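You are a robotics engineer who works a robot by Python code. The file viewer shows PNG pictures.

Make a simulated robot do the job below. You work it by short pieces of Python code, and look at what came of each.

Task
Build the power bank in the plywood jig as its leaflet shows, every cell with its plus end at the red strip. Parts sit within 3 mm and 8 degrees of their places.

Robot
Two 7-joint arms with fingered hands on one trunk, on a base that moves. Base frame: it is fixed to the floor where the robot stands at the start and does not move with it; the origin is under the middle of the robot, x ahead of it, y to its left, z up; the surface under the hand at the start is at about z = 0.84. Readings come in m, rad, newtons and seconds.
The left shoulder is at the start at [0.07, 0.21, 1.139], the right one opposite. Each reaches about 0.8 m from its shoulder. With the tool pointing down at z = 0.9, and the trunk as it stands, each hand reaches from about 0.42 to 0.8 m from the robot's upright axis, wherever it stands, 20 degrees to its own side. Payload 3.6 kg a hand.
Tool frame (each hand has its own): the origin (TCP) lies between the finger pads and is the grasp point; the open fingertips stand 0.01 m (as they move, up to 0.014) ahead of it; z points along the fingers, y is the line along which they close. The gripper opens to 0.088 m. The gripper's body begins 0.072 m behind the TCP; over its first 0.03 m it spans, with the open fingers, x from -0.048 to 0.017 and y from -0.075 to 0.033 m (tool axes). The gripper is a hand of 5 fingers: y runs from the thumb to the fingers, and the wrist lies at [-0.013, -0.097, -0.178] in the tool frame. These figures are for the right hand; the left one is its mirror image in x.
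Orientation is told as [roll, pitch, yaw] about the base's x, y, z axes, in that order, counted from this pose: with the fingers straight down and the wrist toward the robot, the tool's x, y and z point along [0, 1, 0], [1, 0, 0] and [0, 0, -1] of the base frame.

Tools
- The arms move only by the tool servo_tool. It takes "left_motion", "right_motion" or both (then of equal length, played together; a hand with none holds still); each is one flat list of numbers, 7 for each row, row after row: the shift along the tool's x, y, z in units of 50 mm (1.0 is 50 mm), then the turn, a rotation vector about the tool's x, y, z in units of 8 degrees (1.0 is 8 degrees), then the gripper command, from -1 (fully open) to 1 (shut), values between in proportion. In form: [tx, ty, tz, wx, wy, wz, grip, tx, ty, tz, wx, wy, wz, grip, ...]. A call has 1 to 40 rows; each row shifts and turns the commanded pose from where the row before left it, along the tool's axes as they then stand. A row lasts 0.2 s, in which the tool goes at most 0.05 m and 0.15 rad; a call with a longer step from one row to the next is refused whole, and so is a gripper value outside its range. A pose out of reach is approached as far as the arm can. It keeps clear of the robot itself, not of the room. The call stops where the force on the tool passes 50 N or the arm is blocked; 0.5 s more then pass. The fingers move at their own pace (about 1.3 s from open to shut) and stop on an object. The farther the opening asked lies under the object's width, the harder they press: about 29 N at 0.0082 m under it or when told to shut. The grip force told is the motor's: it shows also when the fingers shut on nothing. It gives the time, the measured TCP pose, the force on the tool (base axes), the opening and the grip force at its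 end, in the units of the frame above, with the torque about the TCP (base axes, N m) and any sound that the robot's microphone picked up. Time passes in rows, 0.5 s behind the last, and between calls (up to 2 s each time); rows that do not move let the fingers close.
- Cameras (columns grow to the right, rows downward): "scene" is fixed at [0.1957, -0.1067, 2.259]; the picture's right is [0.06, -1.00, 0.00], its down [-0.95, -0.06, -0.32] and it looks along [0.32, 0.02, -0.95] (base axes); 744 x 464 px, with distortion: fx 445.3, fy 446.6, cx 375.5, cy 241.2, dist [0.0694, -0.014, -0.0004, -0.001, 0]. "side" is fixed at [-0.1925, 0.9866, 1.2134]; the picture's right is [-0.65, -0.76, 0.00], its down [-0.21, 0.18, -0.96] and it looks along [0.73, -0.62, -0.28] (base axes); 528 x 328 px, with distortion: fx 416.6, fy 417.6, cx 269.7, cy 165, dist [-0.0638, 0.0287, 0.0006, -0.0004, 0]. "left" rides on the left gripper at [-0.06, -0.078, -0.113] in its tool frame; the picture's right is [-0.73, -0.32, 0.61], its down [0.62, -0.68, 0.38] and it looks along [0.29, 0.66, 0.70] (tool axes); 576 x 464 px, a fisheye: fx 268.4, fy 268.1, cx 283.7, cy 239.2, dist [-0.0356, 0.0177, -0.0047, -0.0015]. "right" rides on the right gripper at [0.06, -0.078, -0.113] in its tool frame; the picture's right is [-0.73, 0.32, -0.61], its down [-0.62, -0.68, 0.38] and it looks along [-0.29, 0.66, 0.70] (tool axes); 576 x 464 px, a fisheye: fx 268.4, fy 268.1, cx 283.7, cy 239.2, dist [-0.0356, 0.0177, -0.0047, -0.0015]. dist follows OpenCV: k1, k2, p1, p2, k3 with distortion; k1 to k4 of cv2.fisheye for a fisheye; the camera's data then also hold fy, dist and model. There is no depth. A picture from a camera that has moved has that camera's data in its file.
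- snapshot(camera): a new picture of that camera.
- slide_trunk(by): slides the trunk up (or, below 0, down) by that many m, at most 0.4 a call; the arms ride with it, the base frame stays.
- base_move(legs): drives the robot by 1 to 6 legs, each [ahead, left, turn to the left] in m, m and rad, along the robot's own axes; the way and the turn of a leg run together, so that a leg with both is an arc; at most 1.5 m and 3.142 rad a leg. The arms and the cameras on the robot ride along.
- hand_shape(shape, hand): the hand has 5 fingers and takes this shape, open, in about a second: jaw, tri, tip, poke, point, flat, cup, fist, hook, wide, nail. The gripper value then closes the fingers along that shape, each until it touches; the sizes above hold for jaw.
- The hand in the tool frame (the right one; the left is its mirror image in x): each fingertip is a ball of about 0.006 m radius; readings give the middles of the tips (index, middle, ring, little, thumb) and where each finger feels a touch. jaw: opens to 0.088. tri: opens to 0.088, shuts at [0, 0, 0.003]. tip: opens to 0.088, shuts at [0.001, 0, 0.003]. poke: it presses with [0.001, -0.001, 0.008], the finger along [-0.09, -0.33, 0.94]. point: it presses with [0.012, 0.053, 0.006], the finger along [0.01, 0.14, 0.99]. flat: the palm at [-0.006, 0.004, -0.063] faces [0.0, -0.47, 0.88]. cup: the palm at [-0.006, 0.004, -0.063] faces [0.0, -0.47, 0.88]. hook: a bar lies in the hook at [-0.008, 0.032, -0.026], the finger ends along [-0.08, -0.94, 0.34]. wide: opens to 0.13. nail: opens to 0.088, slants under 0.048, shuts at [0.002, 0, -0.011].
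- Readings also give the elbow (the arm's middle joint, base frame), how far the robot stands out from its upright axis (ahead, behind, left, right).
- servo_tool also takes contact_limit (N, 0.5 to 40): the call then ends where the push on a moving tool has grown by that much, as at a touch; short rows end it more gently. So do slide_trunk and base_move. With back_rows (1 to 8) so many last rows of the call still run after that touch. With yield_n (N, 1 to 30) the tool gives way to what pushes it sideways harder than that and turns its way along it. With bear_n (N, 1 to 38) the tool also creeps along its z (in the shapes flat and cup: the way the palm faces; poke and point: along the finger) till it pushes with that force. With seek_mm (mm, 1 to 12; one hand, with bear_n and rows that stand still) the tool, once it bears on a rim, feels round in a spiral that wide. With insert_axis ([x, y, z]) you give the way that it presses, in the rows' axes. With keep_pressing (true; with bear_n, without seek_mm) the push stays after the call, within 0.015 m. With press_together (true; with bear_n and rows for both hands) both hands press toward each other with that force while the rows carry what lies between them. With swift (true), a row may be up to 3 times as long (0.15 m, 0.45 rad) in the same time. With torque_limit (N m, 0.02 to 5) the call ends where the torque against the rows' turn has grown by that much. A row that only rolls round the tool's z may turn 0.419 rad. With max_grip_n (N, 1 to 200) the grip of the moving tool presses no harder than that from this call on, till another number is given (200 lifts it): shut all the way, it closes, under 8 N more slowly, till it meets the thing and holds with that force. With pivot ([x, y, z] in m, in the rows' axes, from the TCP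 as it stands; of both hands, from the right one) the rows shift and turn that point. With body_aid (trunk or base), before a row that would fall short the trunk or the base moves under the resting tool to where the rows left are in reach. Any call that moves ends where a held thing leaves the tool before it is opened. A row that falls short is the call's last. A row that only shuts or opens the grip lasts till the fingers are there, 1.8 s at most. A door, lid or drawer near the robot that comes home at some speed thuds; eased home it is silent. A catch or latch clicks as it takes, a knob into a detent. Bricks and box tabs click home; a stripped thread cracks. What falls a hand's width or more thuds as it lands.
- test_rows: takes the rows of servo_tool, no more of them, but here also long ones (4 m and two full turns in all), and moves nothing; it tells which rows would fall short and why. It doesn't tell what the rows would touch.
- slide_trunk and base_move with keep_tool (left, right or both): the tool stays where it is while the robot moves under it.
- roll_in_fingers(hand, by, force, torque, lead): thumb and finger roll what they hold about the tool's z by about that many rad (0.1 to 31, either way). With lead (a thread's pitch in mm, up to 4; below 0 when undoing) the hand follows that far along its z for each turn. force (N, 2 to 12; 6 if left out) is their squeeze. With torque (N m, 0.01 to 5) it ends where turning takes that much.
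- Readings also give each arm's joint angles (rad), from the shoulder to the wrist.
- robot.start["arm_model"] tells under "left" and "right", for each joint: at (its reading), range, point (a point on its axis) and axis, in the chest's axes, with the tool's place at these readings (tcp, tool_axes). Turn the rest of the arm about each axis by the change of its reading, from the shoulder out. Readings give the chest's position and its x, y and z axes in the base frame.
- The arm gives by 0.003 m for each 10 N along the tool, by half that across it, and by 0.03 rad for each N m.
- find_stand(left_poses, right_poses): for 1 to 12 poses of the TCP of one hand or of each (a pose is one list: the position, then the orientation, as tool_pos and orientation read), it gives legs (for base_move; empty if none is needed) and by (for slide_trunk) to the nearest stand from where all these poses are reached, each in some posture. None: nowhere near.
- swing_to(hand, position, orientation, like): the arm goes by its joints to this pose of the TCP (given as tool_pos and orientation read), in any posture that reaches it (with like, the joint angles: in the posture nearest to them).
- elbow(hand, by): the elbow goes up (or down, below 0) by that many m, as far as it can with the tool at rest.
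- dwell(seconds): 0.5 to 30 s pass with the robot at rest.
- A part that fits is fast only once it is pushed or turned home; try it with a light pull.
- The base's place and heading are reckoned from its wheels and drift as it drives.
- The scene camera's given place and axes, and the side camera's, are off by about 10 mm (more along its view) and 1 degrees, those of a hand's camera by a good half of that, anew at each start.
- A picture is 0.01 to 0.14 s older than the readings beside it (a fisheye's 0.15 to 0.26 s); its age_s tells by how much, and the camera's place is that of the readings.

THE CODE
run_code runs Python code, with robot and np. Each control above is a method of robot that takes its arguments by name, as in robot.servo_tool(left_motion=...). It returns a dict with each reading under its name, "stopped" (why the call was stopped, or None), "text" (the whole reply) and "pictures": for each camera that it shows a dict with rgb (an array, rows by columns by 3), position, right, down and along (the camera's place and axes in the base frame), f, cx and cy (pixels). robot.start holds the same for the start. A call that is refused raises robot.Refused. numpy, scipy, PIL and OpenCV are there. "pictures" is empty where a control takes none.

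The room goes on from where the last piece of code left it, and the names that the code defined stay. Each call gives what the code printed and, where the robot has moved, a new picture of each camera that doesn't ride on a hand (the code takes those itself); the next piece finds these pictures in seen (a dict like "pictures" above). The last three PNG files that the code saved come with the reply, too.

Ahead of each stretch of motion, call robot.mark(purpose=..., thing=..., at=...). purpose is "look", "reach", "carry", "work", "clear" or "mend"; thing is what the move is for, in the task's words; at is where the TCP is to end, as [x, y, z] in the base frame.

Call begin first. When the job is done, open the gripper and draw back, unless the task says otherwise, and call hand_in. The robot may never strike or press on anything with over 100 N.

Request:
begin()

```text
The code runs in /workdir/runs/start0.
time_s: 0.0
left_tool_pos: [0.3975, 0.4028, 1.0878]
left_orientation: [0.001, -0.01, 0.006]
left_ft_force: [-0.4, 0.8, 0.1]
left_wrist_torque: [0.03, -0.02, -0.02]
left_width: 0.0878
left_finger_force: 0.1
left_shape: jaw
left_fingertips: [[-0.0052, 0.0491, 0.0021], [0.0094, 0.0496, 0.0022], [0.023, 0.0497, 0.0001], [0.036, 0.0476, -0.0156], [0.0004, -0.0494, 0.0009]]
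left_joint angles: [0.71, 2.084, -0.592, 2.133, 1.822, -0.873, 0.312]
left_elbow: [-0.0019, 0.4889, 1.2558]
right_tool_pos: [0.55, -0.0154, 1.1651]
right_orientation: [0.0, -0.001, -0.003]
right_ft_force: [-0.6, -0.3, 0.7]
right_wrist_torque: [-0.03, -0.02, -0.02]
right_width: 0.0877
right_finger_force: 0.1
right_shape: jaw
right_fingertips: [[0.0054, 0.0494, 0.0022], [-0.0089, 0.0497, 0.0027], [-0.0237, 0.0499, 0.0004], [-0.036, 0.0483, -0.0161], [-0.0003, -0.0505, 0.0008]]
right_joint angles: [2.192, 0.264, -1.728, 1.518, 1.541, -1.421, 1.248]
right_elbow: [0.3208, -0.2623, 1.3138]
trunk travel left (down, up): [-0.675, 0.265]
robot x, y, heading: [0.0006, -0.0003, 0.003]
stands out: [0.613, 0.267, 0.528, 0.356]
chest position: [0.0108, -0.025, 1.1419]
chest axes: [[1.0, 0.0, -0.0086], [0.0002, 0.9998, 0.0221], [0.0086, -0.0221, 0.9997]]
at 0 s; pictures: scene, side
```

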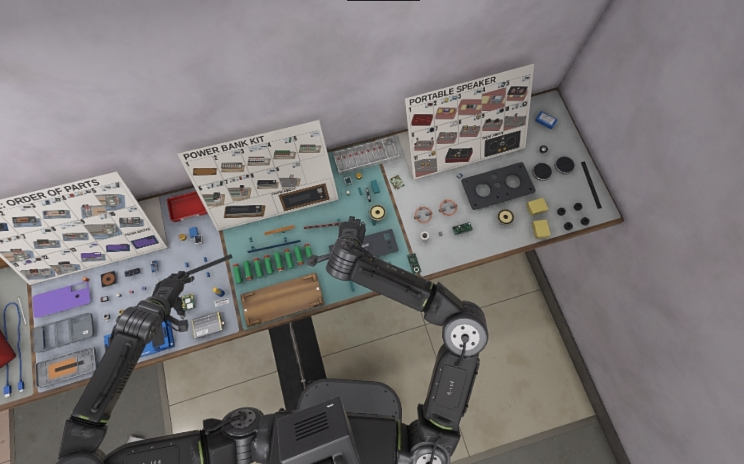

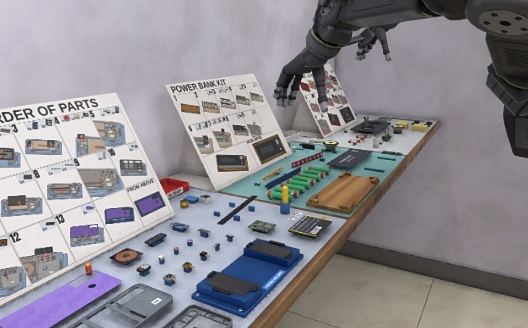

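```python
import numpy as np, cv2
from PIL import Image
print(robot.start.keys())
print(robot.start['arm_model'])
pics={}
for c in ['scene','side','left','right']:
    r=robot.snapshot(camera=c)
    print(r.keys() if c=='scene' else '')
    p=r['pictures'][c]
    pics[c]=p
    print(c,{k:v for k,v in p.items() if k!='rgb'})
def save(img,name,scale=1,box=None):
    if box is not None:
        x0,y0,x1,y1=box
        img=img[y0:y1,x0:x1]
    if scale!=1:
        img=cv2.resize(img,None,fx=scale,fy=scale,interpolation=cv2.INTER_CUBIC)
    Image.fromarray(np.ascontiguousarray(img).astype(np.uint8)).save(name)
save(pics['scene']['rgb'],'a.png',5,(170,110,430,340))
save(pics['right']['rgb'],'b.png',2)
save(pics['left']['rgb'],'c.png',2)
```

```text
dict_keys(['stopped', 'text', 'time_s', 'left_tool_pos', 'left_orientation', 'left_ft_force', 'left_wrist_torque', 'left_width', 'left_finger_force', 'left_shape', 'left_fingertips', 'left_joint angles', 'left_elbow', 'right_tool_pos', 'right_orientation', 'right_ft_force', 'right_wrist_torque', 'right_width', 'right_finger_force', 'right_shape', 'right_fingertips', 'right_joint angles', 'right_elbow', 'trunk travel left (down, up)', 'robot x, y, heading', 'stands out', 'chest position', 'chest axes', 'pictures', 'arm_model'])
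{'left': {'at': [0.71, 2.08392, -0.59167, 2.13262, 1.8216, -0.87266, 0.31311], 'range': [[-1.15192, 2.96706], [-0.40143, 2.56563], [-2.56563, 2.56563], [0.03491, 2.51327], [-2.86234, 2.86234], [-1.41372, 1.41372], [-3.00197, 3.00197]], 'point': [[0.0603, 0.1675, -0.006], [0.0603, 0.2354, -0.0075], [0.0306, 0.3163, 0.0248], [-0.0113, 0.5132, 0.105], [0.0859, 0.5174, 0.1127], [0.2783, 0.4712, 0.1051], [0.3126, 0.4694, 0.062]], 'axis': [[-0.0002, -0.9998, 0.0221], [0.7528, 0.0144, 0.6581], [0.323, -0.8792, -0.3502], [0.0562, 0.3872, -0.9203], [-0.9716, 0.2335, 0.0388], [-0.2367, -0.9601, -0.1487], [-0.6225, 0.0324, 0.7819]], 'slides': [False, False, False, False, False, False, False], 'tcp': [0.3799, 0.4511, -0.0695], 'tool_axes': [[-0.0046, 0.999, -0.045], [0.9996, 0.0057, 0.0259], [0.0262, -0.0449, -0.9987]]}, 'right': {'at': [2.19283, 0.26337, -1.72753, 1.51861, 1.54113, -1.4207, 1.24843], 'range': [[-1.15192, 2.96706], [-0.40143, 2.56563], [-2.56563, 2.56563], [0.03491, 2.51327], [-2.86234, 2.86234], [-1.41372, 1.41372], [-3.00197, 3.00197]], 'point': [[0.0602, -0.1172, 0.0003], [0.0602, -0.1851, 0.0018], [0.132, -0.2079, 0.0548], [0.3081, -0.2334, 0.1783], [0.362, -0.1544, 0.1983], [0.4294, 0.0317, 0.2051], [0.4633, 0.0297, 0.1618]], 'axis': [[-0.0002, -0.9998, 0.0221], [0.5896, -0.018, -0.8075], [0.7798, -0.2478, 0.5749], [-0.5496, 0.1689, 0.8182], [0.3401, 0.9398, 0.0344], [0.7465, -0.2921, 0.5979], [0.6163, -0.0351, -0.7867]], 'slides': [False, False, False, False, False, False, False], 'tcp': [0.5295, 0.0365, 0.0287], 'tool_axes': [[0.0013, 0.999, -0.0436], [0.9998, -0.0005, 0.0184], [0.0183, -0.0436, -0.9989]]}}
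dict_keys(['stopped', 'text', 'taken', 'pictures'])
scene {'position': array([ 0.1957, -0.1067,  2.259 ]), 'right': array([ 0.06  , -0.9982,  0.    ]), 'down': array([-0.9451, -0.0568, -0.3217]), 'along': array([ 0.3211,  0.0193, -0.9469]), 'f': 445.3, 'cx': 375.5, 'cy': 241.2, 'fy': 446.6, 'dist': array([ 0.0694, -0.014 , -0.0004, -0.001 ,  0.    ]), 'model': 'radial', 'age_s': 0.077}

side {'position': array([-0.1925,  0.9866,  1.2134]), 'right': array([-0.6481, -0.7616,  0.    ]), 'down': array([-0.21  ,  0.1787, -0.9612]), 'along': array([ 0.732 , -0.623 , -0.2757]), 'f': 416.6, 'cx': 269.7, 'cy': 165.0, 'fy': 417.6, 'dist': array([-0.0638,  0.0287,  0.0006, -0.0004,  0.    ]), 'model': 'radial', 'age_s': 0.085}

left {'position': array([0.3204, 0.3443, 1.2009]), 'right': array([-0.3139, -0.7268, -0.611 ]), 'down': array([-0.6822,  0.6202, -0.3873]), 'along': array([ 0.6604,  0.2952, -0.6905]), 'f': 268.4, 'cx': 283.7, 'cy': 239.2, 'fy': 268.1, 'dist': array([-0.0356,  0.0177, -0.0047, -0.0015]), 'model': 'fisheye', 'age_s': 0.184}

right {'position': array([0.4721, 0.046 , 1.2783]), 'right': array([ 0.3218, -0.7272,  0.6062]), 'down': array([-0.6822, -0.6221, -0.3842]), 'along': array([ 0.6566, -0.2899, -0.6964]), 'f': 268.4, 'cx': 283.7, 'cy': 239.2, 'fy': 268.1, 'dist': array([-0.0356,  0.0177, -0.0047, -0.0015]), 'model': 'fisheye', 'age_s': 0.198}
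at 0 s; pictures: a.png, b.png, c.png
```

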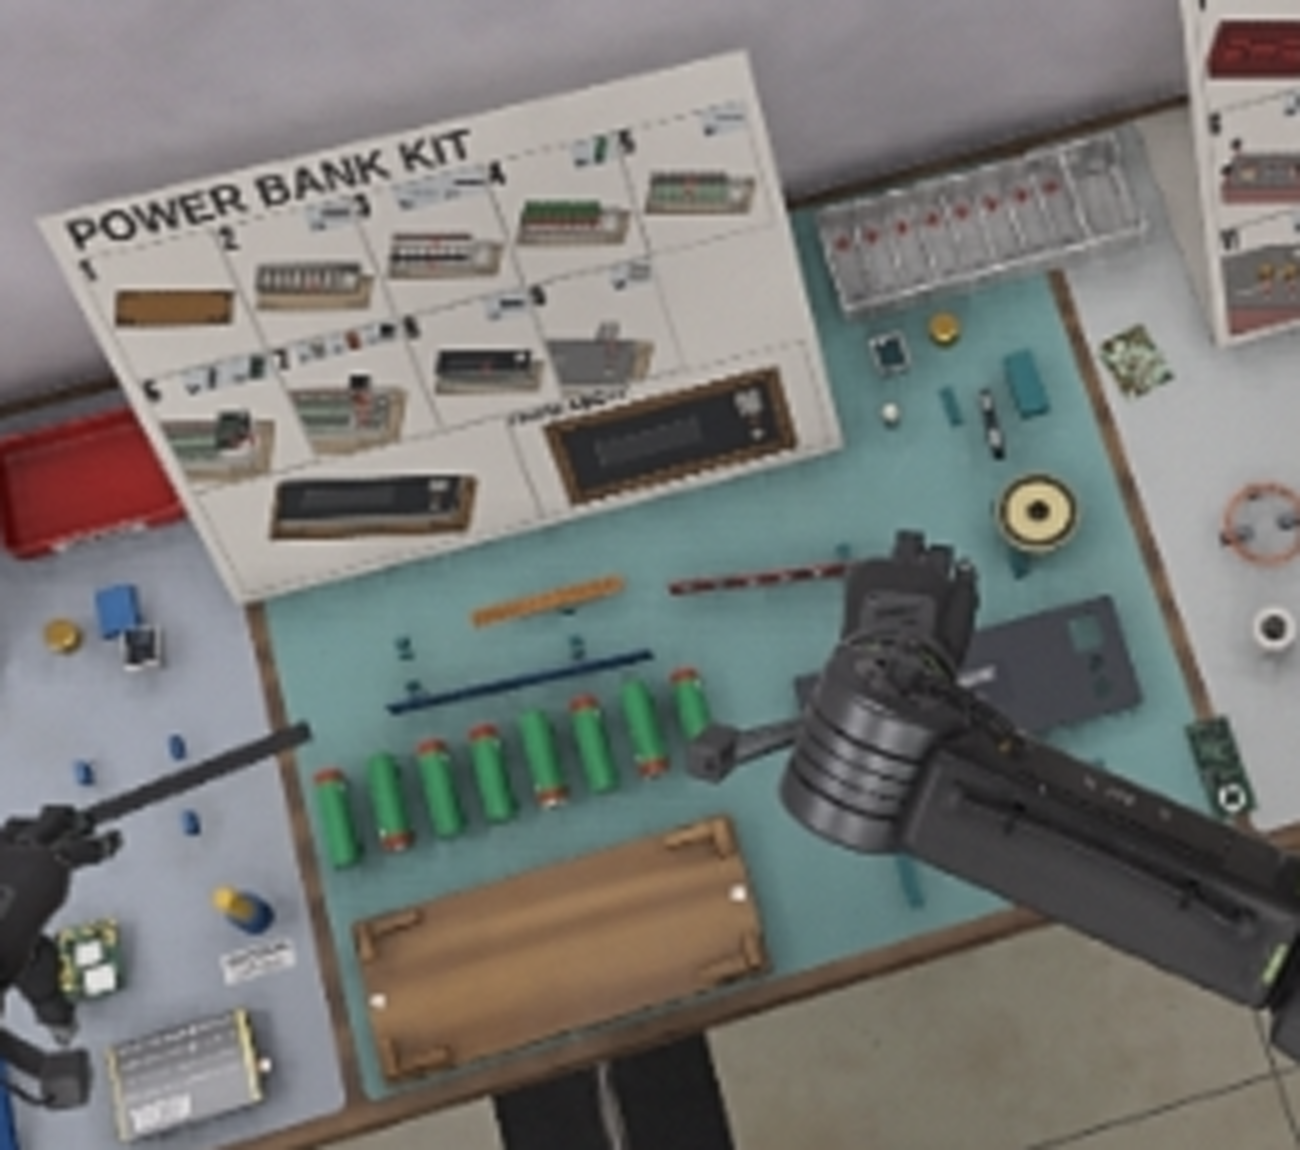

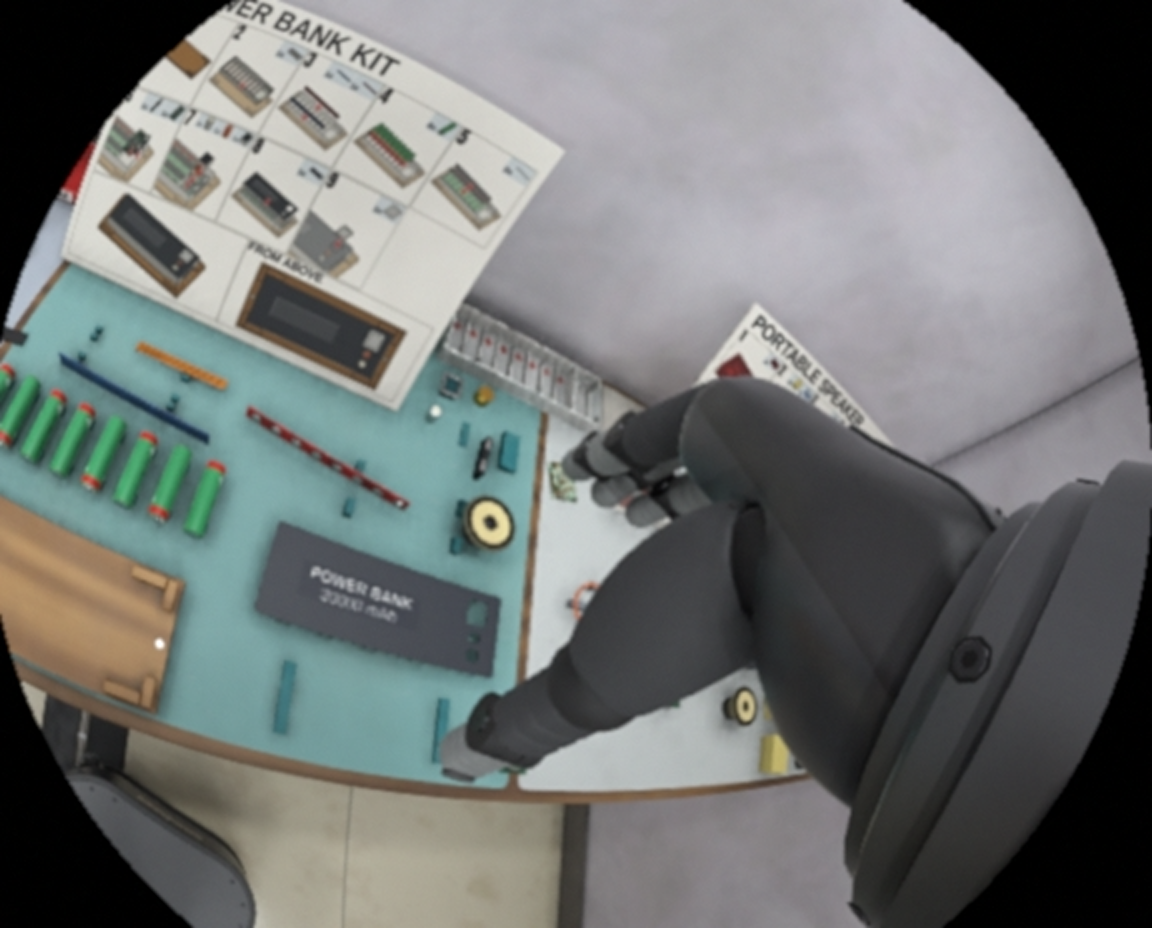

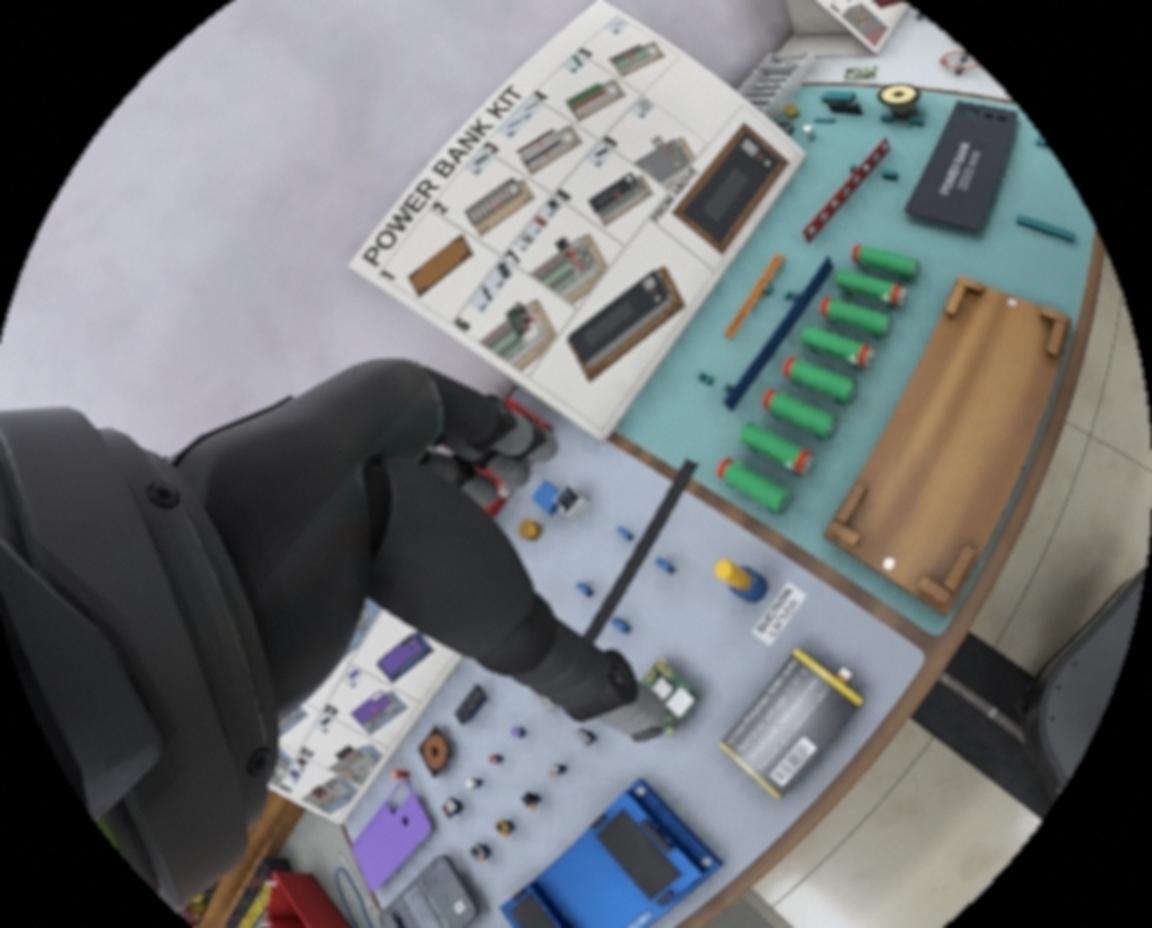

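```python
from scipy.spatial.transform import Rotation as Rot
def camR(p): return np.array([p['right'],p['down'],p['along']])
def proj(p,X):
    X=np.asarray(X,float); sh=X.shape[:-1]
    Xc=(X.reshape(-1,3)-p['position'])@camR(p).T
    d=p['dist']
    if p['model']=='fisheye':
        r=np.hypot(Xc[:,0],Xc[:,1]); th=np.arctan2(r,Xc[:,2])
        td=th*(1+d[0]*th**2+d[1]*th**4+d[2]*th**6+d[3]*th**8)
        s=td/np.maximum(r,1e-12); x=Xc[:,0]*s; y=Xc[:,1]*s
    else:
        a=Xc[:,0]/Xc[:,2]; b=Xc[:,1]/Xc[:,2]; r2=a*a+b*b
        k=1+d[0]*r2+d[1]*r2**2+d[4]*r2**3
        x=a*k+2*d[2]*a*b+d[3]*(r2+2*a*a); y=b*k+d[2]*(r2+2*b*b)+2*d[3]*a*b
    return np.stack([p['f']*x+p['cx'],p['fy']*y+p['cy']],-1).reshape(*sh,2)
def ray(p,uv):
    uv=np.asarray(uv,float); sh=uv.shape[:-1]; uv=uv.reshape(-1,2)
    x=(uv[:,0]-p['cx'])/p['f']; y=(uv[:,1]-p['cy'])/p['fy']; d=p['dist']
    if p['model']=='fisheye':
        td=np.hypot(x,y); th=td.copy()
        for i in range(20):
            th=td/(1+d[0]*th**2+d[1]*th**4+d[2]*th**6+d[3]*th**8)
        s=np.sin(th)/np.maximum(td,1e-12); v=np.stack([x*s,y*s,np.cos(th)],-1)
    else:
        a=x.copy(); b=y.copy()
        for i in range(20):
            r2=a*a+b*b;k=1+d[0]*r2+d[1]*r2**2+d[4]*r2**3
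            a,b=(x-2*d[2]*a*b-d[3]*(r2+2*a*a))/k,(y-d[2]*(r2+2*b*b)-2*d[3]*a*b)/k
        v=np.stack([a,b,np.ones_like(a)],-1); v/=np.linalg.norm(v,axis=1)[:,None]
    return (v@camR(p)).reshape(*sh,3)
def onz(p,uv,z):
    v=ray(p,uv); t=(z-p['position'][2])/v[...,2]
    return p['position']+v*t[...,None]
def tri(obs):
    A=np.zeros((3,3));b=np.zeros(3)
    for p,uv in obs:
        v=ray(p,uv);M=np.eye(3)-np.outer(v,v);A+=M;b+=M@p['position']
    X=np.linalg.solve(A,b)
    return X,[np.round(proj(p,X)-uv,1) for p,uv in obs]
def rect(p,O,ex,ey,w,h,res):
    u=np.arange(int(w/res))*res; v=np.arange(int(h/res))*res
    X=np.asarray(O)+u[None,:,None]*np.asarray(ex)+v[:,None,None]*np.asarray(ey)
    uv=proj(p,X).astype(np.float32)
    return cv2.remap(p['rgb'],uv[...,0],uv[...,1],cv2.INTER_CUBIC)
S,Sd,L0,R0=pics['scene'],pics['side'],pics['left'],pics['right']
def sc(x,y): return np.array([170+(x+.5)/5-.5,110+(y+.5)/5-.5])
def h2(x,y): return np.array([(x+.5)/2-.5,(y+.5)/2-.5])
print('TL',tri([(S,sc(38,218)),(L0,h2(350,265)),(Sd,[165,83])]))
print('TR',tri([(S,sc(745,50)),(L0,h2(601,1)),(R0,h2(565,152)),(Sd,[251,69])]))
print('BR',tri([(S,sc(842,447)),(L0,h2(806,153)),(R0,h2(397,408))]))
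print('BL',tri([(S,sc(243,602)),(L0,h2(601,438)),(R0,h2(62,257))]))
print('dotR',tri([(S,sc(738,892)),(L0,h2(1012,301)),(R0,h2(159,644))]))
print('dotL',tri([(S,sc(378,1000)),(L0,h2(889,564))]))
print('yellow',tri([(S,sc(1037,511)),(L0,h2(899,94)),(R0,h2(489,522))]))
save(Sd['rgb'],'a.png',5,(150,60,410,230))
```

```text
TL (array([0.8083756 , 0.49441768, 1.11287257]), [array([1.2, 2.2]), array([-4.6, -5. ]), array([-1.6,  3.6])])
TR (array([0.94236153, 0.10794646, 1.11529724]), [array([-0.4,  3.1]), array([-3.4, -5.2]), array([ 5.7, -4.3]), array([-0.9,  6.8])])
BR (array([0.81193529, 0.0607574 , 0.8439598 ]), [array([-0.2,  2.5]), array([-1.8,  1.1]), array([ 4.1, -1.1])])
BL (array([0.66914552, 0.4477042 , 0.85262224]), [array([-0.6,  3.2]), array([-1.5, -0.3]), array([ 3.9, -1.9])])
dotR (array([0.49221068, 0.10097195, 0.85854438]), [array([-1.1,  3. ]), array([-0.3, -1.5]), array([ 3.6, -3.6])])
dotL (array([0.41803638, 0.31688004, 0.8483751 ]), [array([0.4, 1.4]), array([-2.7, -1.8])])
yellow (array([ 0.76230603, -0.07703102,  0.86607089]), [array([-0.2,  2.9]), array([-1.2,  1.4]), array([ 4.7, -2.4])])
at 0 s; pictures: a.png
```

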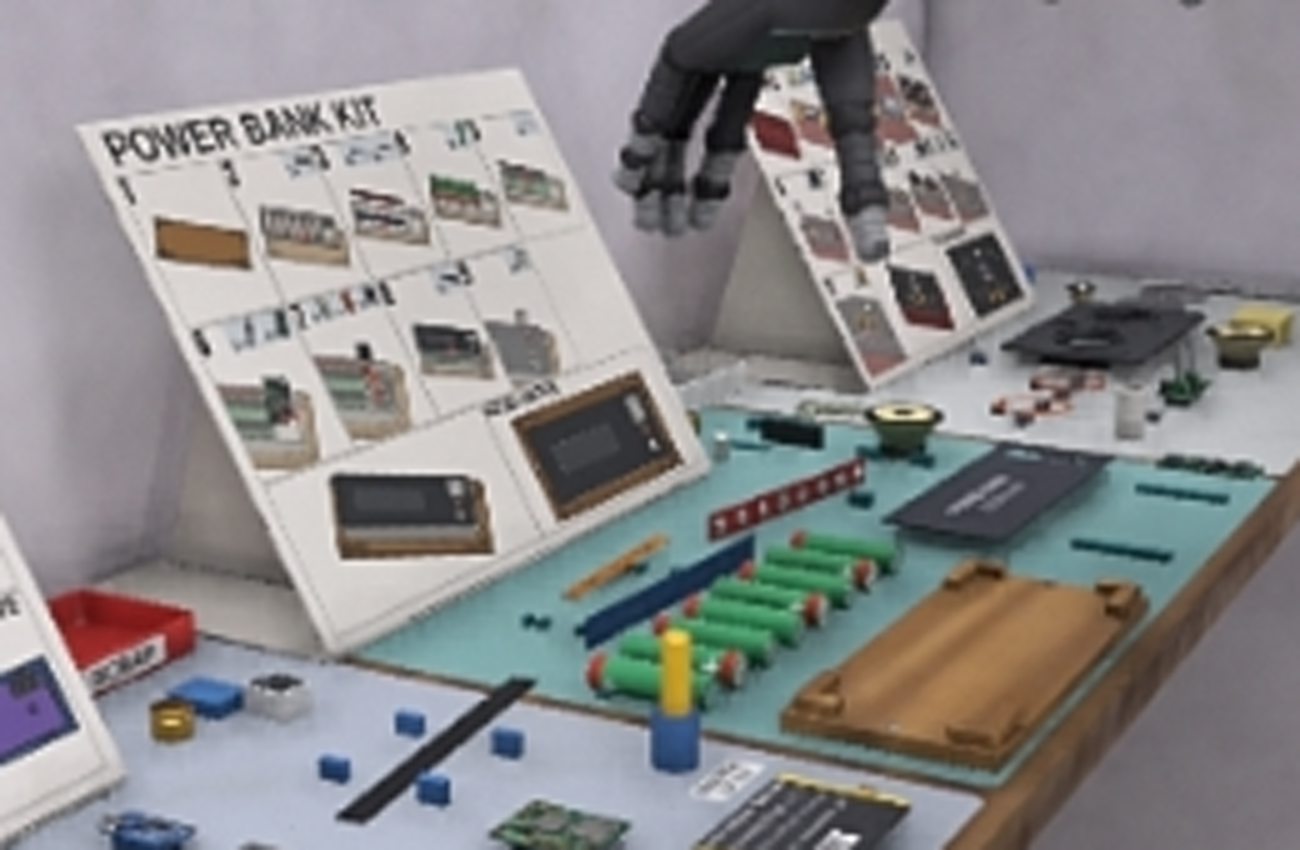

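```python
e1=onz(S,[5,408],0.84); e2=onz(S,[622,220],0.84); print(e1,e2)
d=e2-e1; print('bench yaw',np.degrees(np.arctan2(d[1],d[0]))+90)
BY=np.radians(20.0)
U=np.array([np.sin(BY),-np.cos(BY),0]); V=np.array([np.cos(BY),np.sin(BY),0]); Z=np.array([0,0,1.])
def W(u,v,z): return u*U+v*V+z*Z
def B(X): X=np.asarray(X); return np.stack([X@U,X@V,X[...,2]],-1)
def top(p,u0,u1,v0,v1,z,res=0.0005,grid=0.05,name=None):
    im=rect(p,W(u0,v1,z),U,-V,u1-u0,v1-v0,res).copy()
    if grid:
        for u in np.arange(np.ceil(u0/grid-1e-9)*grid,u1,grid):
            x=int(round((u-u0)/res)); cv2.line(im,(x,0),(x,8),(255,255,0),1); cv2.putText(im,'%.0f'%(u*1000),(x+2,20),0,0.4,(255,255,0),1)
            for v in np.arange(np.ceil(v0/grid-1e-9)*grid,v1,grid):
                y=int(round((v1-v)/res)); cv2.drawMarker(im,(x,y),(255,255,0),0,5,1)
        for v in np.arange(np.ceil(v0/grid-1e-9)*grid,v1,grid):
            y=int(round((v1-v)/res)); cv2.line(im,(0,y),(8,y),(255,255,0),1); cv2.putText(im,'%.0f'%(v*1000),(10,y+4),0,0.4,(255,255,0),1)
    if name: save(im,name)
    return im
top(S,-0.25,0.55,0.40,1.0,0.845,0.0006,name='a.png')
top(R0,-0.25,0.55,0.40,1.0,0.845,0.0006,name='b.png')
save(S['rgb'],'c.png',4,(200,280,500,464))
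```

```text
[0.10971646 0.95211019 0.84      ] [ 0.80121007 -0.89989568  0.84      ]
bench yaw 20.474399744069515
at 0 s; pictures: a.png, b.png, c.png
```

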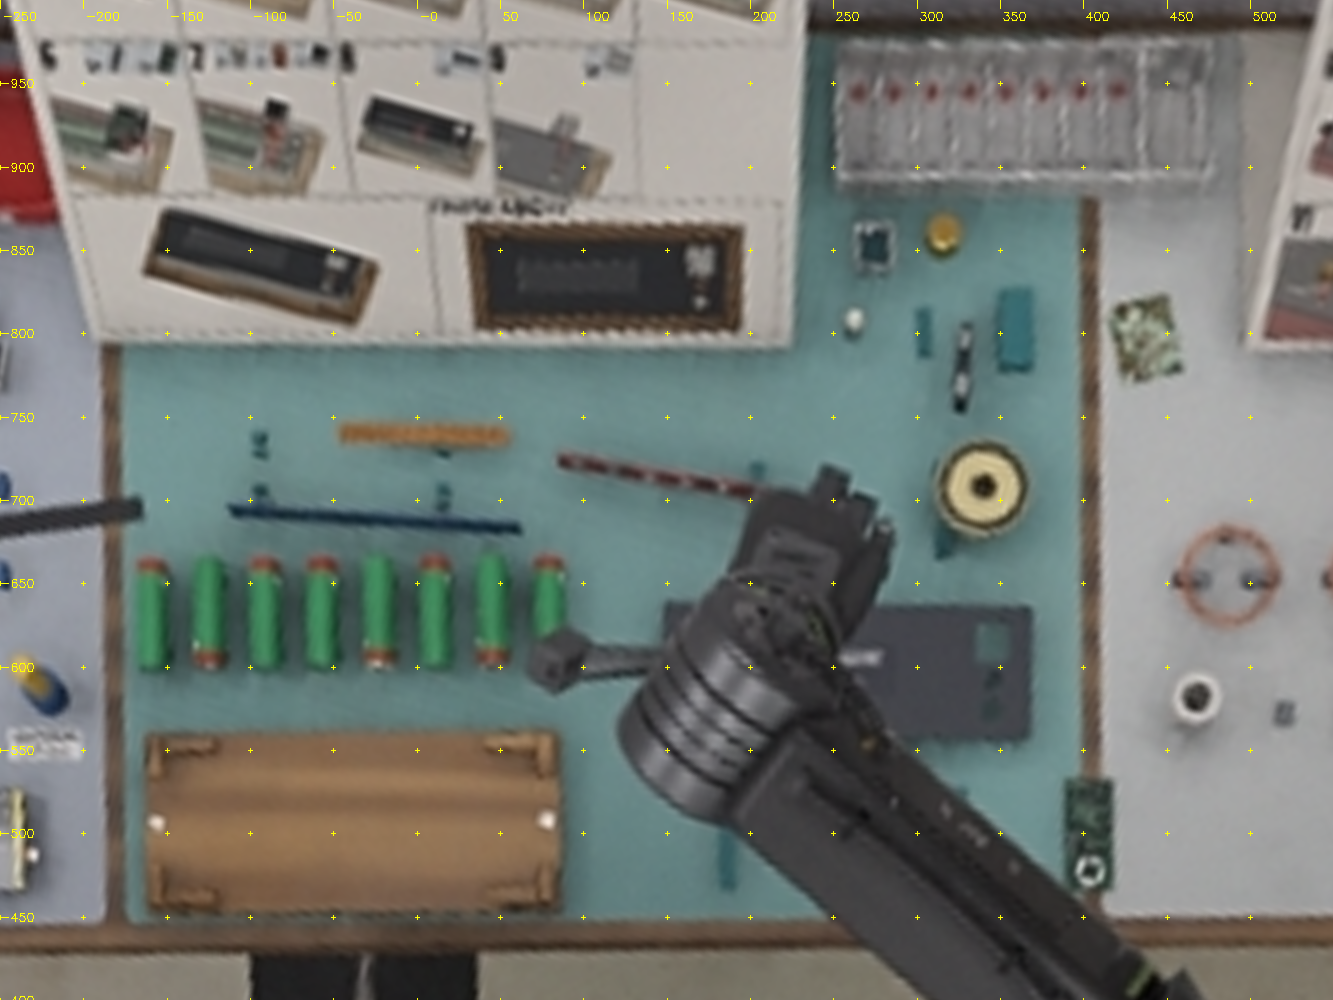

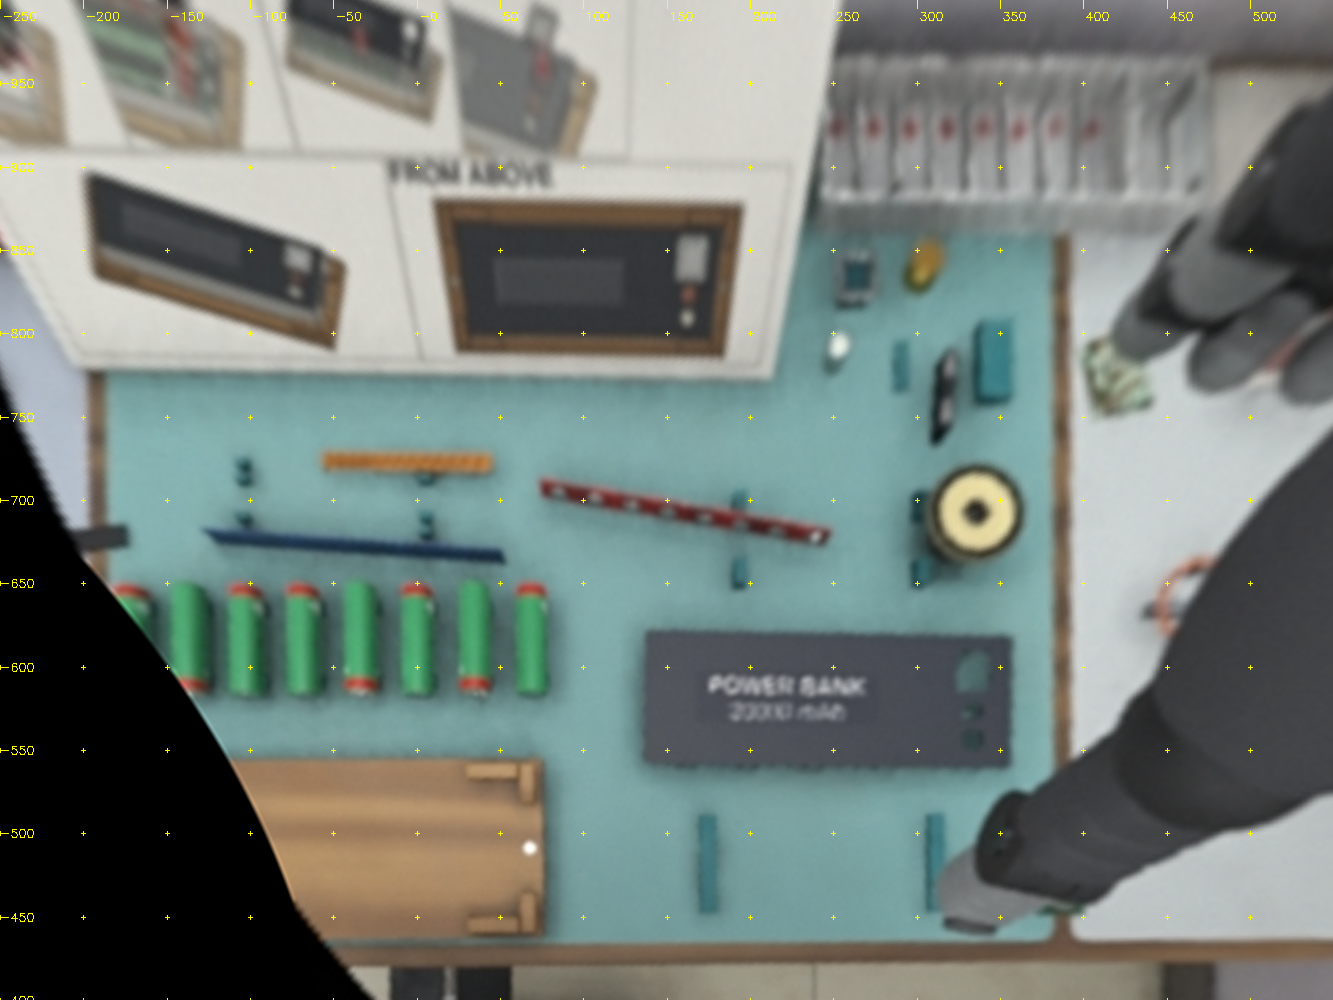

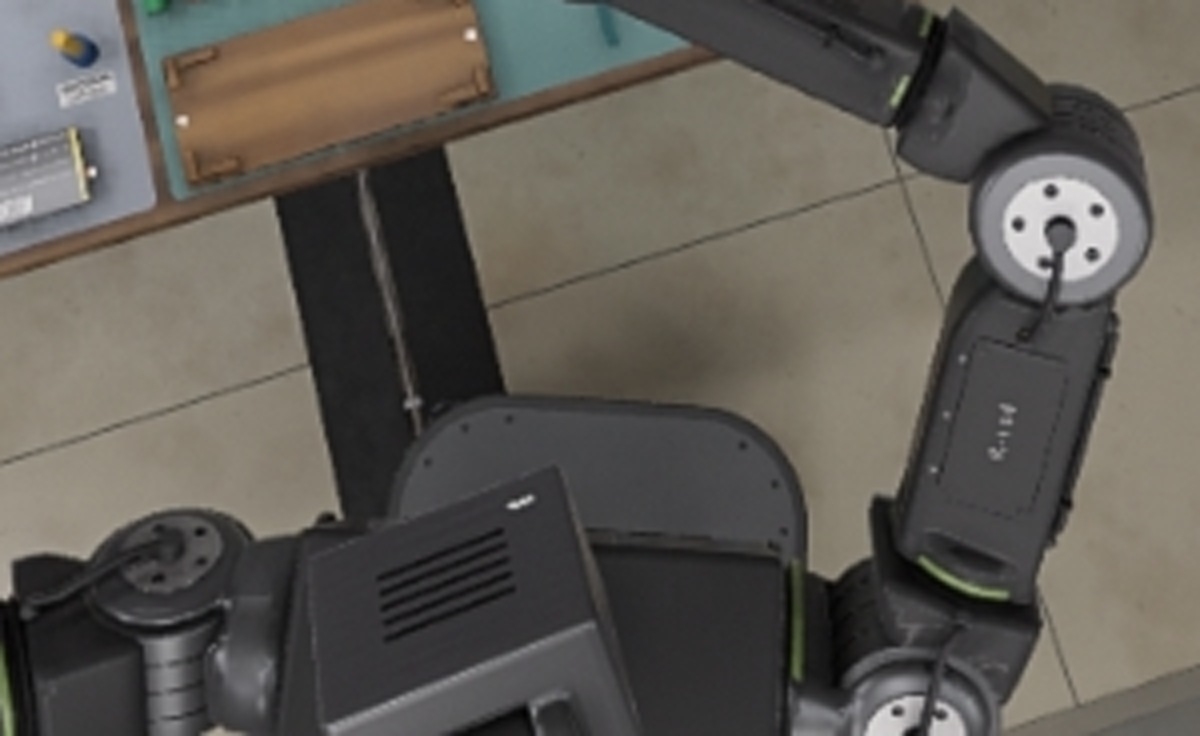

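```python
R0m=np.array([[0,1,0],[1,0,0],[0,0,-1.]]).T
def o2R(o): return Rot.from_euler('xyz',o).as_matrix()@R0m
def R2o(R): return Rot.from_matrix(R@R0m.T).as_euler('xyz')
Rb=Rot.from_euler('z',BY).as_matrix()
def RB(yaw=0,pitch=0,roll=0):
    # orientation relative to the bench, degrees; roll,pitch in the hand's heading frame
    return Rb@Rot.from_euler('xyz',np.radians([roll,pitch,yaw])).as_matrix()@R0m
last=dict(robot.start)
def pose(h,r=None):
    r=r or last
    return np.array(r[h+'_tool_pos']),o2R(r[h+'_orientation'])
for h,p in (('left',L0),('right',R0)):
    P,R=pose(h); print(R.T@(p['position']-P), np.round(camR(p)@R,4))
def rows_from(P0,R0_,poses,grips):
    rows=[];P,R=P0,R0_
    for (Pn,Rn),g in zip(poses,grips):
        t=R.T@(Pn-P)/0.05; w=Rot.from_matrix(R.T@Rn).as_rotvec()/np.radians(8)
        rows+= [float(x) for x in (*t,*w,g)]
        P,R=Pn,Rn
    return rows
def test(h,P,R):
    P0,Rs=pose(h)
    r=robot.test_rows(**{h+'_motion':rows_from(P0,Rs,[(P,R)],[-1])})
    return r
Rl=RB(0); Pl=W(-0.03,0.685,1.085)-Rl@np.array([0.06,-0.078,-0.113])
print(Pl,B(Pl)); r=test('right',Pl,Rl); print(r)
def pp(P,R): return [float(x) for x in (*P,*R2o(R))]
print(robot.find_stand(right_poses=[pp(W(0.36,0.915,0.86),RB(0))]))
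print(robot.find_stand(right_poses=[pp(W(0.36,0.915,0.86),RB(0)),pp(W(-0.045,0.5,0.87),RB(0))]))
```

```text
[-0.05792245 -0.07631476 -0.11392681] [[-0.7255 -0.3243  0.6071]
 [ 0.6239 -0.6823  0.3811]
 [ 0.2905  0.6552  0.6974]]
[ 0.06116602 -0.07797061 -0.11327803] [[-0.7262  0.3246 -0.6059]
 [-0.6241 -0.6807  0.3835]
 [-0.2879  0.6568  0.6971]]
[0.72724607 0.23277059 0.972     ] [0.03  0.763 0.972]
{'stopped': None, 'text': 'right hand would fall short: row 1 (row 1: joint 2 at its end (1 is at the shoulder); short by 0.125 m and 0.122 rad; no clear posture reaches the last pose from here; it does with the base 0.2 m ahead and 0.0 to the left; with body_aid the robot looks for a place from which the rows are in reach)\nright fingertips at the last pose, as now bent (base frame): [[0.769, 0.256, 0.97], [0.775, 0.243, 0.969], [0.78, 0.23, 0.972], [0.782, 0.217, 0.988], [0.678, 0.218, 0.971]]', 'right hand would fall short': 'row 1 (row 1: joint 2 at its end (1 is at the shoulder); short by 0.125 m and 0.122 rad; no clear posture reaches the last pose from here; it does with the base 0.2 m ahead and 0.0 to the left; with body_aid the robot looks for a place from which the rows are in reach)', 'right fingertips at the last pose, as now bent (base frame)': [[0.769, 0.256, 0.97], [0.775, 0.243, 0.969], [0.78, 0.23, 0.972], [0.782, 0.217, 0.988], [0.678, 0.218, 0.971]], 'pictures': {}}
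{'stopped': None, 'text': 'legs: [[0.375, 0.075, 0.0]]\nby: 0.0', 'legs': [[0.375, 0.075, 0.0]], 'by': 0.0, 'pictures': {}}
{'stopped': None, 'text': 'legs: [[0.225, 0.0, 0.0], [0.0, 0.0, 1.047]]\nby: 0.0', 'legs': [[0.225, 0.0, 0.0], [0.0, 0.0, 1.047]], 'by': 0.0, 'pictures': {}}
at 0 s; pictures: scene, side
```

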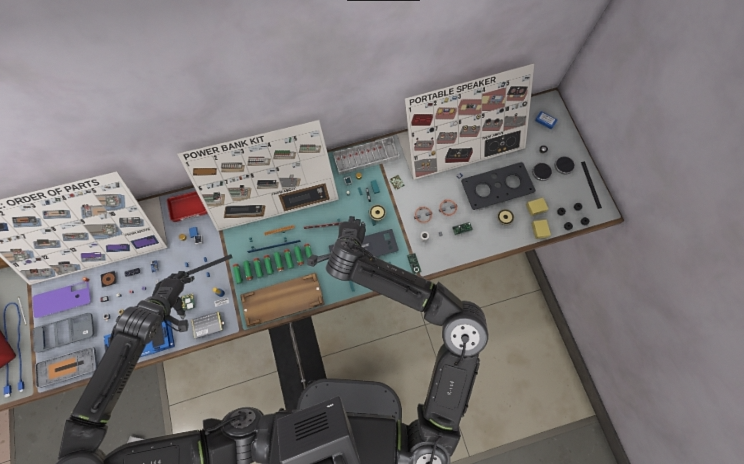

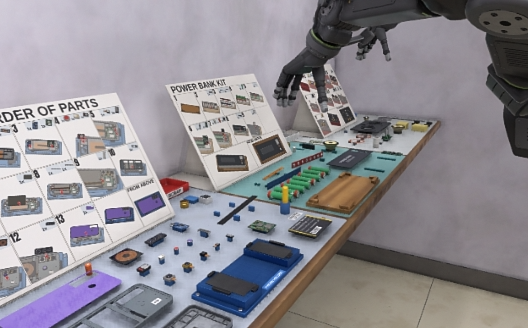

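```python
from scipy.optimize import least_squares
AM=robot.start['arm_model']
C0=np.array(robot.start['chest position']); CA=np.array(robot.start['chest axes']).T
ARM={}
for h in AM:
    m=AM[h]
    ARM[h]=dict(q0=np.array(m['at']),rng=np.array(m['range']),pt=np.array(m['point'])@CA.T+C0,ax=np.array(m['axis'])@CA.T,tcp=CA@np.array(m['tcp'])+C0,R=CA@np.array(m['tool_axes']).T)
    a=ARM[h]; a['ax']/=np.linalg.norm(a['ax'],axis=1)[:,None]
    u_,s_,vt=np.linalg.svd(a['R']); a['R']=u_@vt
    print(h,a['tcp'],np.round(a['R'],3),np.round(a['pt'],3))
def rodr(k,t):
    K=np.array([[0,-k[2],k[1]],[k[2],0,-k[0]],[-k[1],k[0],0]]);return np.eye(3)+np.sin(t)*K+(1-np.cos(t))*K@K
def fk(h,q,full=False):
    a=ARM[h];R=np.eye(3);t=np.zeros(3);pts=[];axs=[]
    for i in range(7):
        pts.append(R@a['pt'][i]+t);axs.append(R@a['ax'][i])
        Ri=rodr(a['ax'][i],q[i]-a['q0'][i]); ti=a['pt'][i]-Ri@a['pt'][i]
        t=R@ti+t;R=R@Ri
    P=R@a['tcp']+t;Rt=R@a['R']
    return (P,Rt,np.array(pts),np.array(axs)) if full else (P,Rt)
def rv(R):
    return cv2.Rodrigues(R)[0].ravel()
def ik(h,P,R,q,it=60,marg=0.03):
    a=ARM[h];lo=a['rng'][:,0]+marg;hi=a['rng'][:,1]-marg;q=np.clip(np.array(q,float),lo,hi)
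    for i in range(it):
        Pc,Rc,pts,axs=fk(h,q,True)
        e=np.r_[P-Pc,0.25*rv(R@Rc.T)]
        n=np.linalg.norm(e)
        if n<2e-4: break
        J=np.r_[np.cross(axs,Pc-pts).T,0.25*axs.T]
        if n>0.08:e=e*0.08/n
        free=np.ones(7,bool)
        for k in range(3):
            Jf=J*free; dq=Jf.T@np.linalg.solve(Jf@Jf.T+4e-4*np.eye(6),e)
            bad=((q<=lo+1e-6)&(dq<0))|((q>=hi-1e-6)&(dq>0))
            if not bad.any():break
            free&=~bad
        q=np.clip(q+dq,lo,hi)
    return q,n
def tobody(P,R,stand):
    # stand: (u,v,heading rel. to bench deg, trunk dz)
    Rs=Rot.from_euler('z',BY+np.radians(stand[2])).as_matrix()
    return Rs.T@(P-W(stand[0],stand[1],stand[3])),Rs.T@R
rng=np.random.default_rng(0)
def reach(h,P,R,stand,n=4,q0=None):
    Pb,Rb_=tobody(P,R,stand);best=(None,9)
    for k in range(n):
        s=(ARM[h]['q0'] if q0 is None else q0) if k==0 else rng.uniform(ARM[h]['rng'][:,0],ARM[h]['rng'][:,1])
        q,e=ik(h,Pb,Rb_,s)
        if e<best[1]:best=(q,e)
        if e<1e-3:break
    return best
import time;t=time.time()
for dz in (0,0.1,-0.1):
  for yaw in (-90,-45,0,45,90,135):
    print('dz',dz,'yaw',yaw)
    for v in np.arange(0.9,0.19,-0.1):
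        print('%.1f '%v+''.join('#' if reach('right',W(u,v,0.87),RB(yaw),(0,0,0,dz),n=3)[1]<1e-3 else '.' for u in np.arange(-0.3,0.61,0.1)))
  if time.time()-t>40:break
print(time.time()-t)
```

```text
left [0.39019252 0.42754573 1.07912302] [[-0.005  1.     0.018]
 [ 1.     0.005 -0.023]
 [-0.023  0.017 -1.   ]] [[7.100e-02 1.430e-01 1.139e+00]
 [7.100e-02 2.110e-01 1.139e+00]
 [4.200e-02 2.910e-01 1.173e+00]
 [1.000e-03 4.860e-01 1.258e+00]
 [9.800e-02 4.900e-01 1.265e+00]
 [2.900e-01 4.440e-01 1.255e+00]
 [3.240e-01 4.430e-01 1.212e+00]]
right [0.54055412 0.01085843 1.16684434] [[ 0.001  1.     0.01 ]
 [ 1.    -0.001 -0.022]
 [-0.022  0.01  -1.   ]] [[ 7.100e-02 -1.420e-01  1.139e+00]
 [ 7.100e-02 -2.100e-01  1.139e+00]
 [ 1.430e-01 -2.340e-01  1.191e+00]
 [ 3.200e-01 -2.620e-01  1.312e+00]
 [ 3.740e-01 -1.840e-01  1.334e+00]
 [ 4.420e-01  2.000e-03  1.344e+00]
 [ 4.750e-01  1.000e-03  1.300e+00]]
dz 0 yaw -90
0.9 ..........
0.8 ..........
0.7 ..........
0.6 .....#####
0.5 ....######
0.4 ...#..###.
0.3 .......###
0.2 .........#
dz 0 yaw -45
0.9 ..........
0.8 ..........
0.7 ....####..
0.6 ...#######
0.5 ..########
0.4 ...###.###
0.3 ...#....##
0.2 ........##
dz 0 yaw 0
0.9 ..........
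0.8 ..........
0.7 ...#####..
0.6 ..########
0.5 .#########
0.4 .#########
0.3 ..##...###
0.2 ........##
dz 0 yaw 45
0.9 ..........
0.8 ..........
0.7 ...####...
0.6 .#######..
0.5 .########.
0.4 .#########
0.3 .##...####
0.2 ..#....###
dz 0 yaw 90
0.9 ..........
0.8 ..........
0.7 ..........
0.6 ..#####...
0.5 .#######..
0.4 #########.
0.3 #########.
0.2 .##...####
dz 0 yaw 135
0.9 ..........
0.8 ..........
0.7 ..........
0.6 ..........
0.5 ..####....
0.4 .#######..
0.3 .########.
0.2 .###..####
43.6256959438324
at 0 s; pictures: none, as the robot has not moved
```

```python
top(S,-0.7,0.9,-0.2,0.9,0.0,0.0015,grid=0.1,name='a.png')
top(S,-0.7,0.9,-0.2,0.9,0.2,0.0015,grid=0.1,name='b.png')
```

```text
at 0 s; pictures: a.png, b.png
```

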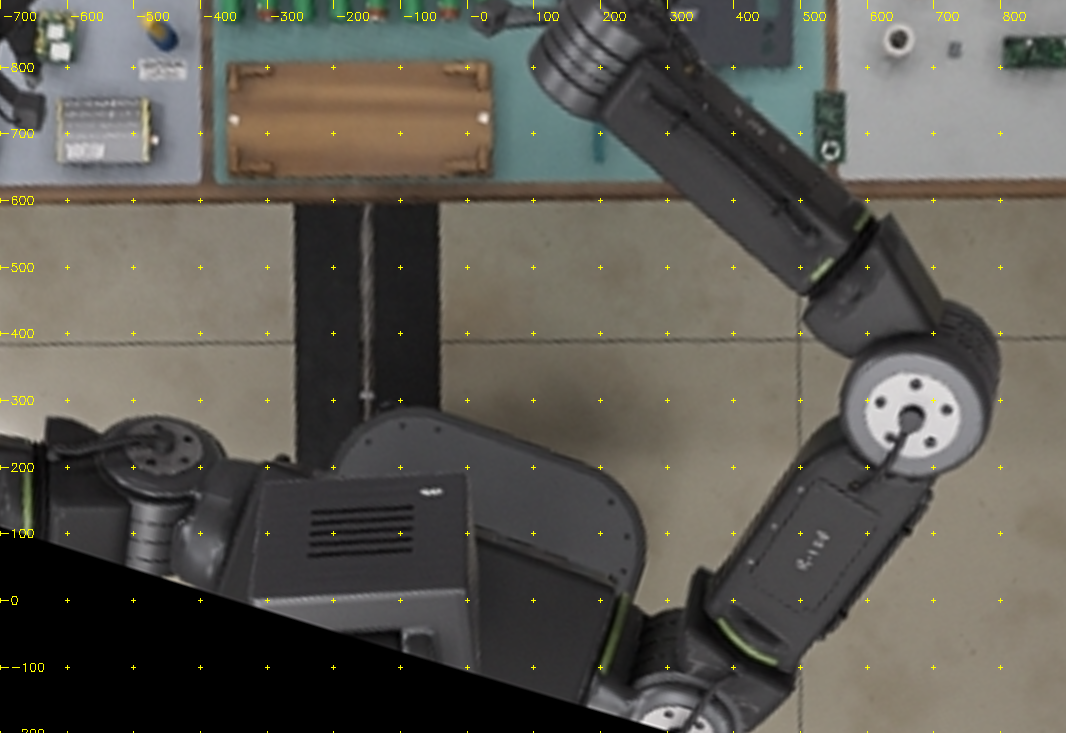

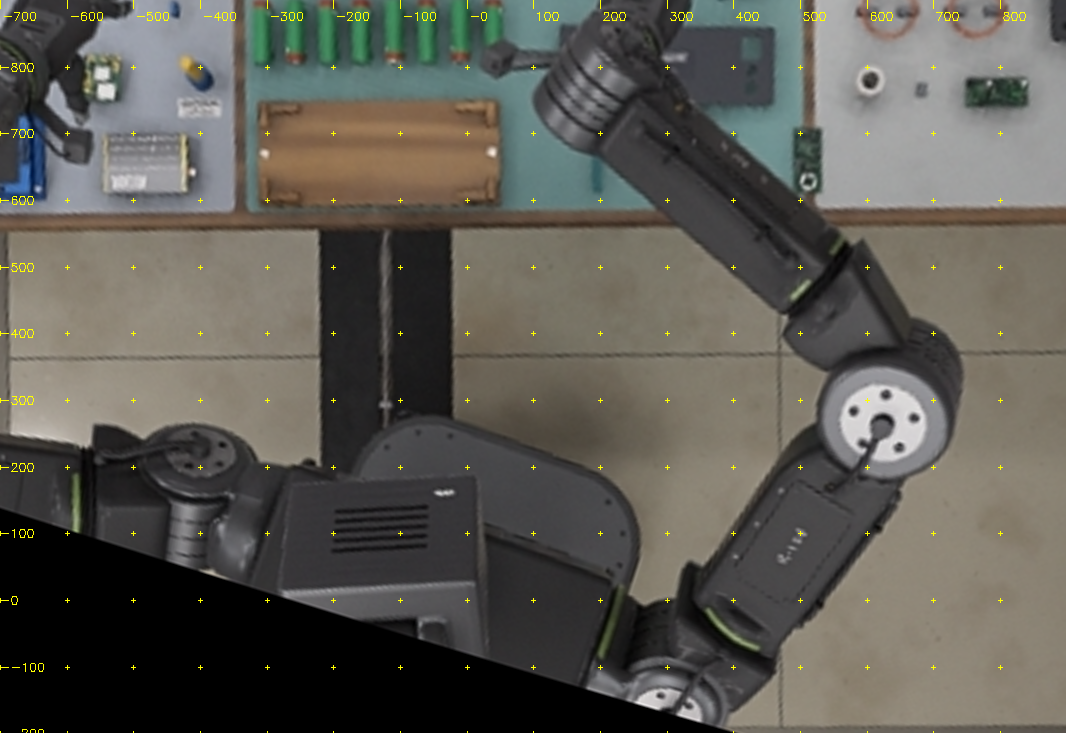

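```python
t=time.time()
for dz in (-0.1,0,0.06):
  for pitch in (0,-12):
    for su,hd in ((0.2,0),(0.22,15)):
        s=''
        for sv in np.arange(0.10,0.281,0.02):
            q,e=reach('right',W(0.36,0.90,0.855),RB(0,pitch),(su,sv,hd,dz),n=2)
            s+='#' if e<1e-3 else '.'
        print(dz,pitch,su,hd,s)
print(time.time()-t)
print(RB(0,-12)[:,2]@V)
top(S,-0.4,0.7,-0.1,0.6,1.14,0.001,grid=0.1,name='a.png')
```

```text
-0.1 0 0.2 0 ..########
-0.1 0 0.22 15 ##########
-0.1 -12 0.2 0 ##########
-0.1 -12 0.22 15 ##########
0 0 0.2 0 ...#######
0 0 0.22 15 ##########
0 -12 0.2 0 .#########
0 -12 0.22 15 ##########
0.06 0 0.2 0 ...#######
0.06 0 0.22 15 .#########
0.06 -12 0.2 0 ..########
0.06 -12 0.22 15 ##########
2.046574115753174
0.2079116908177593
at 0 s; pictures: a.png
```

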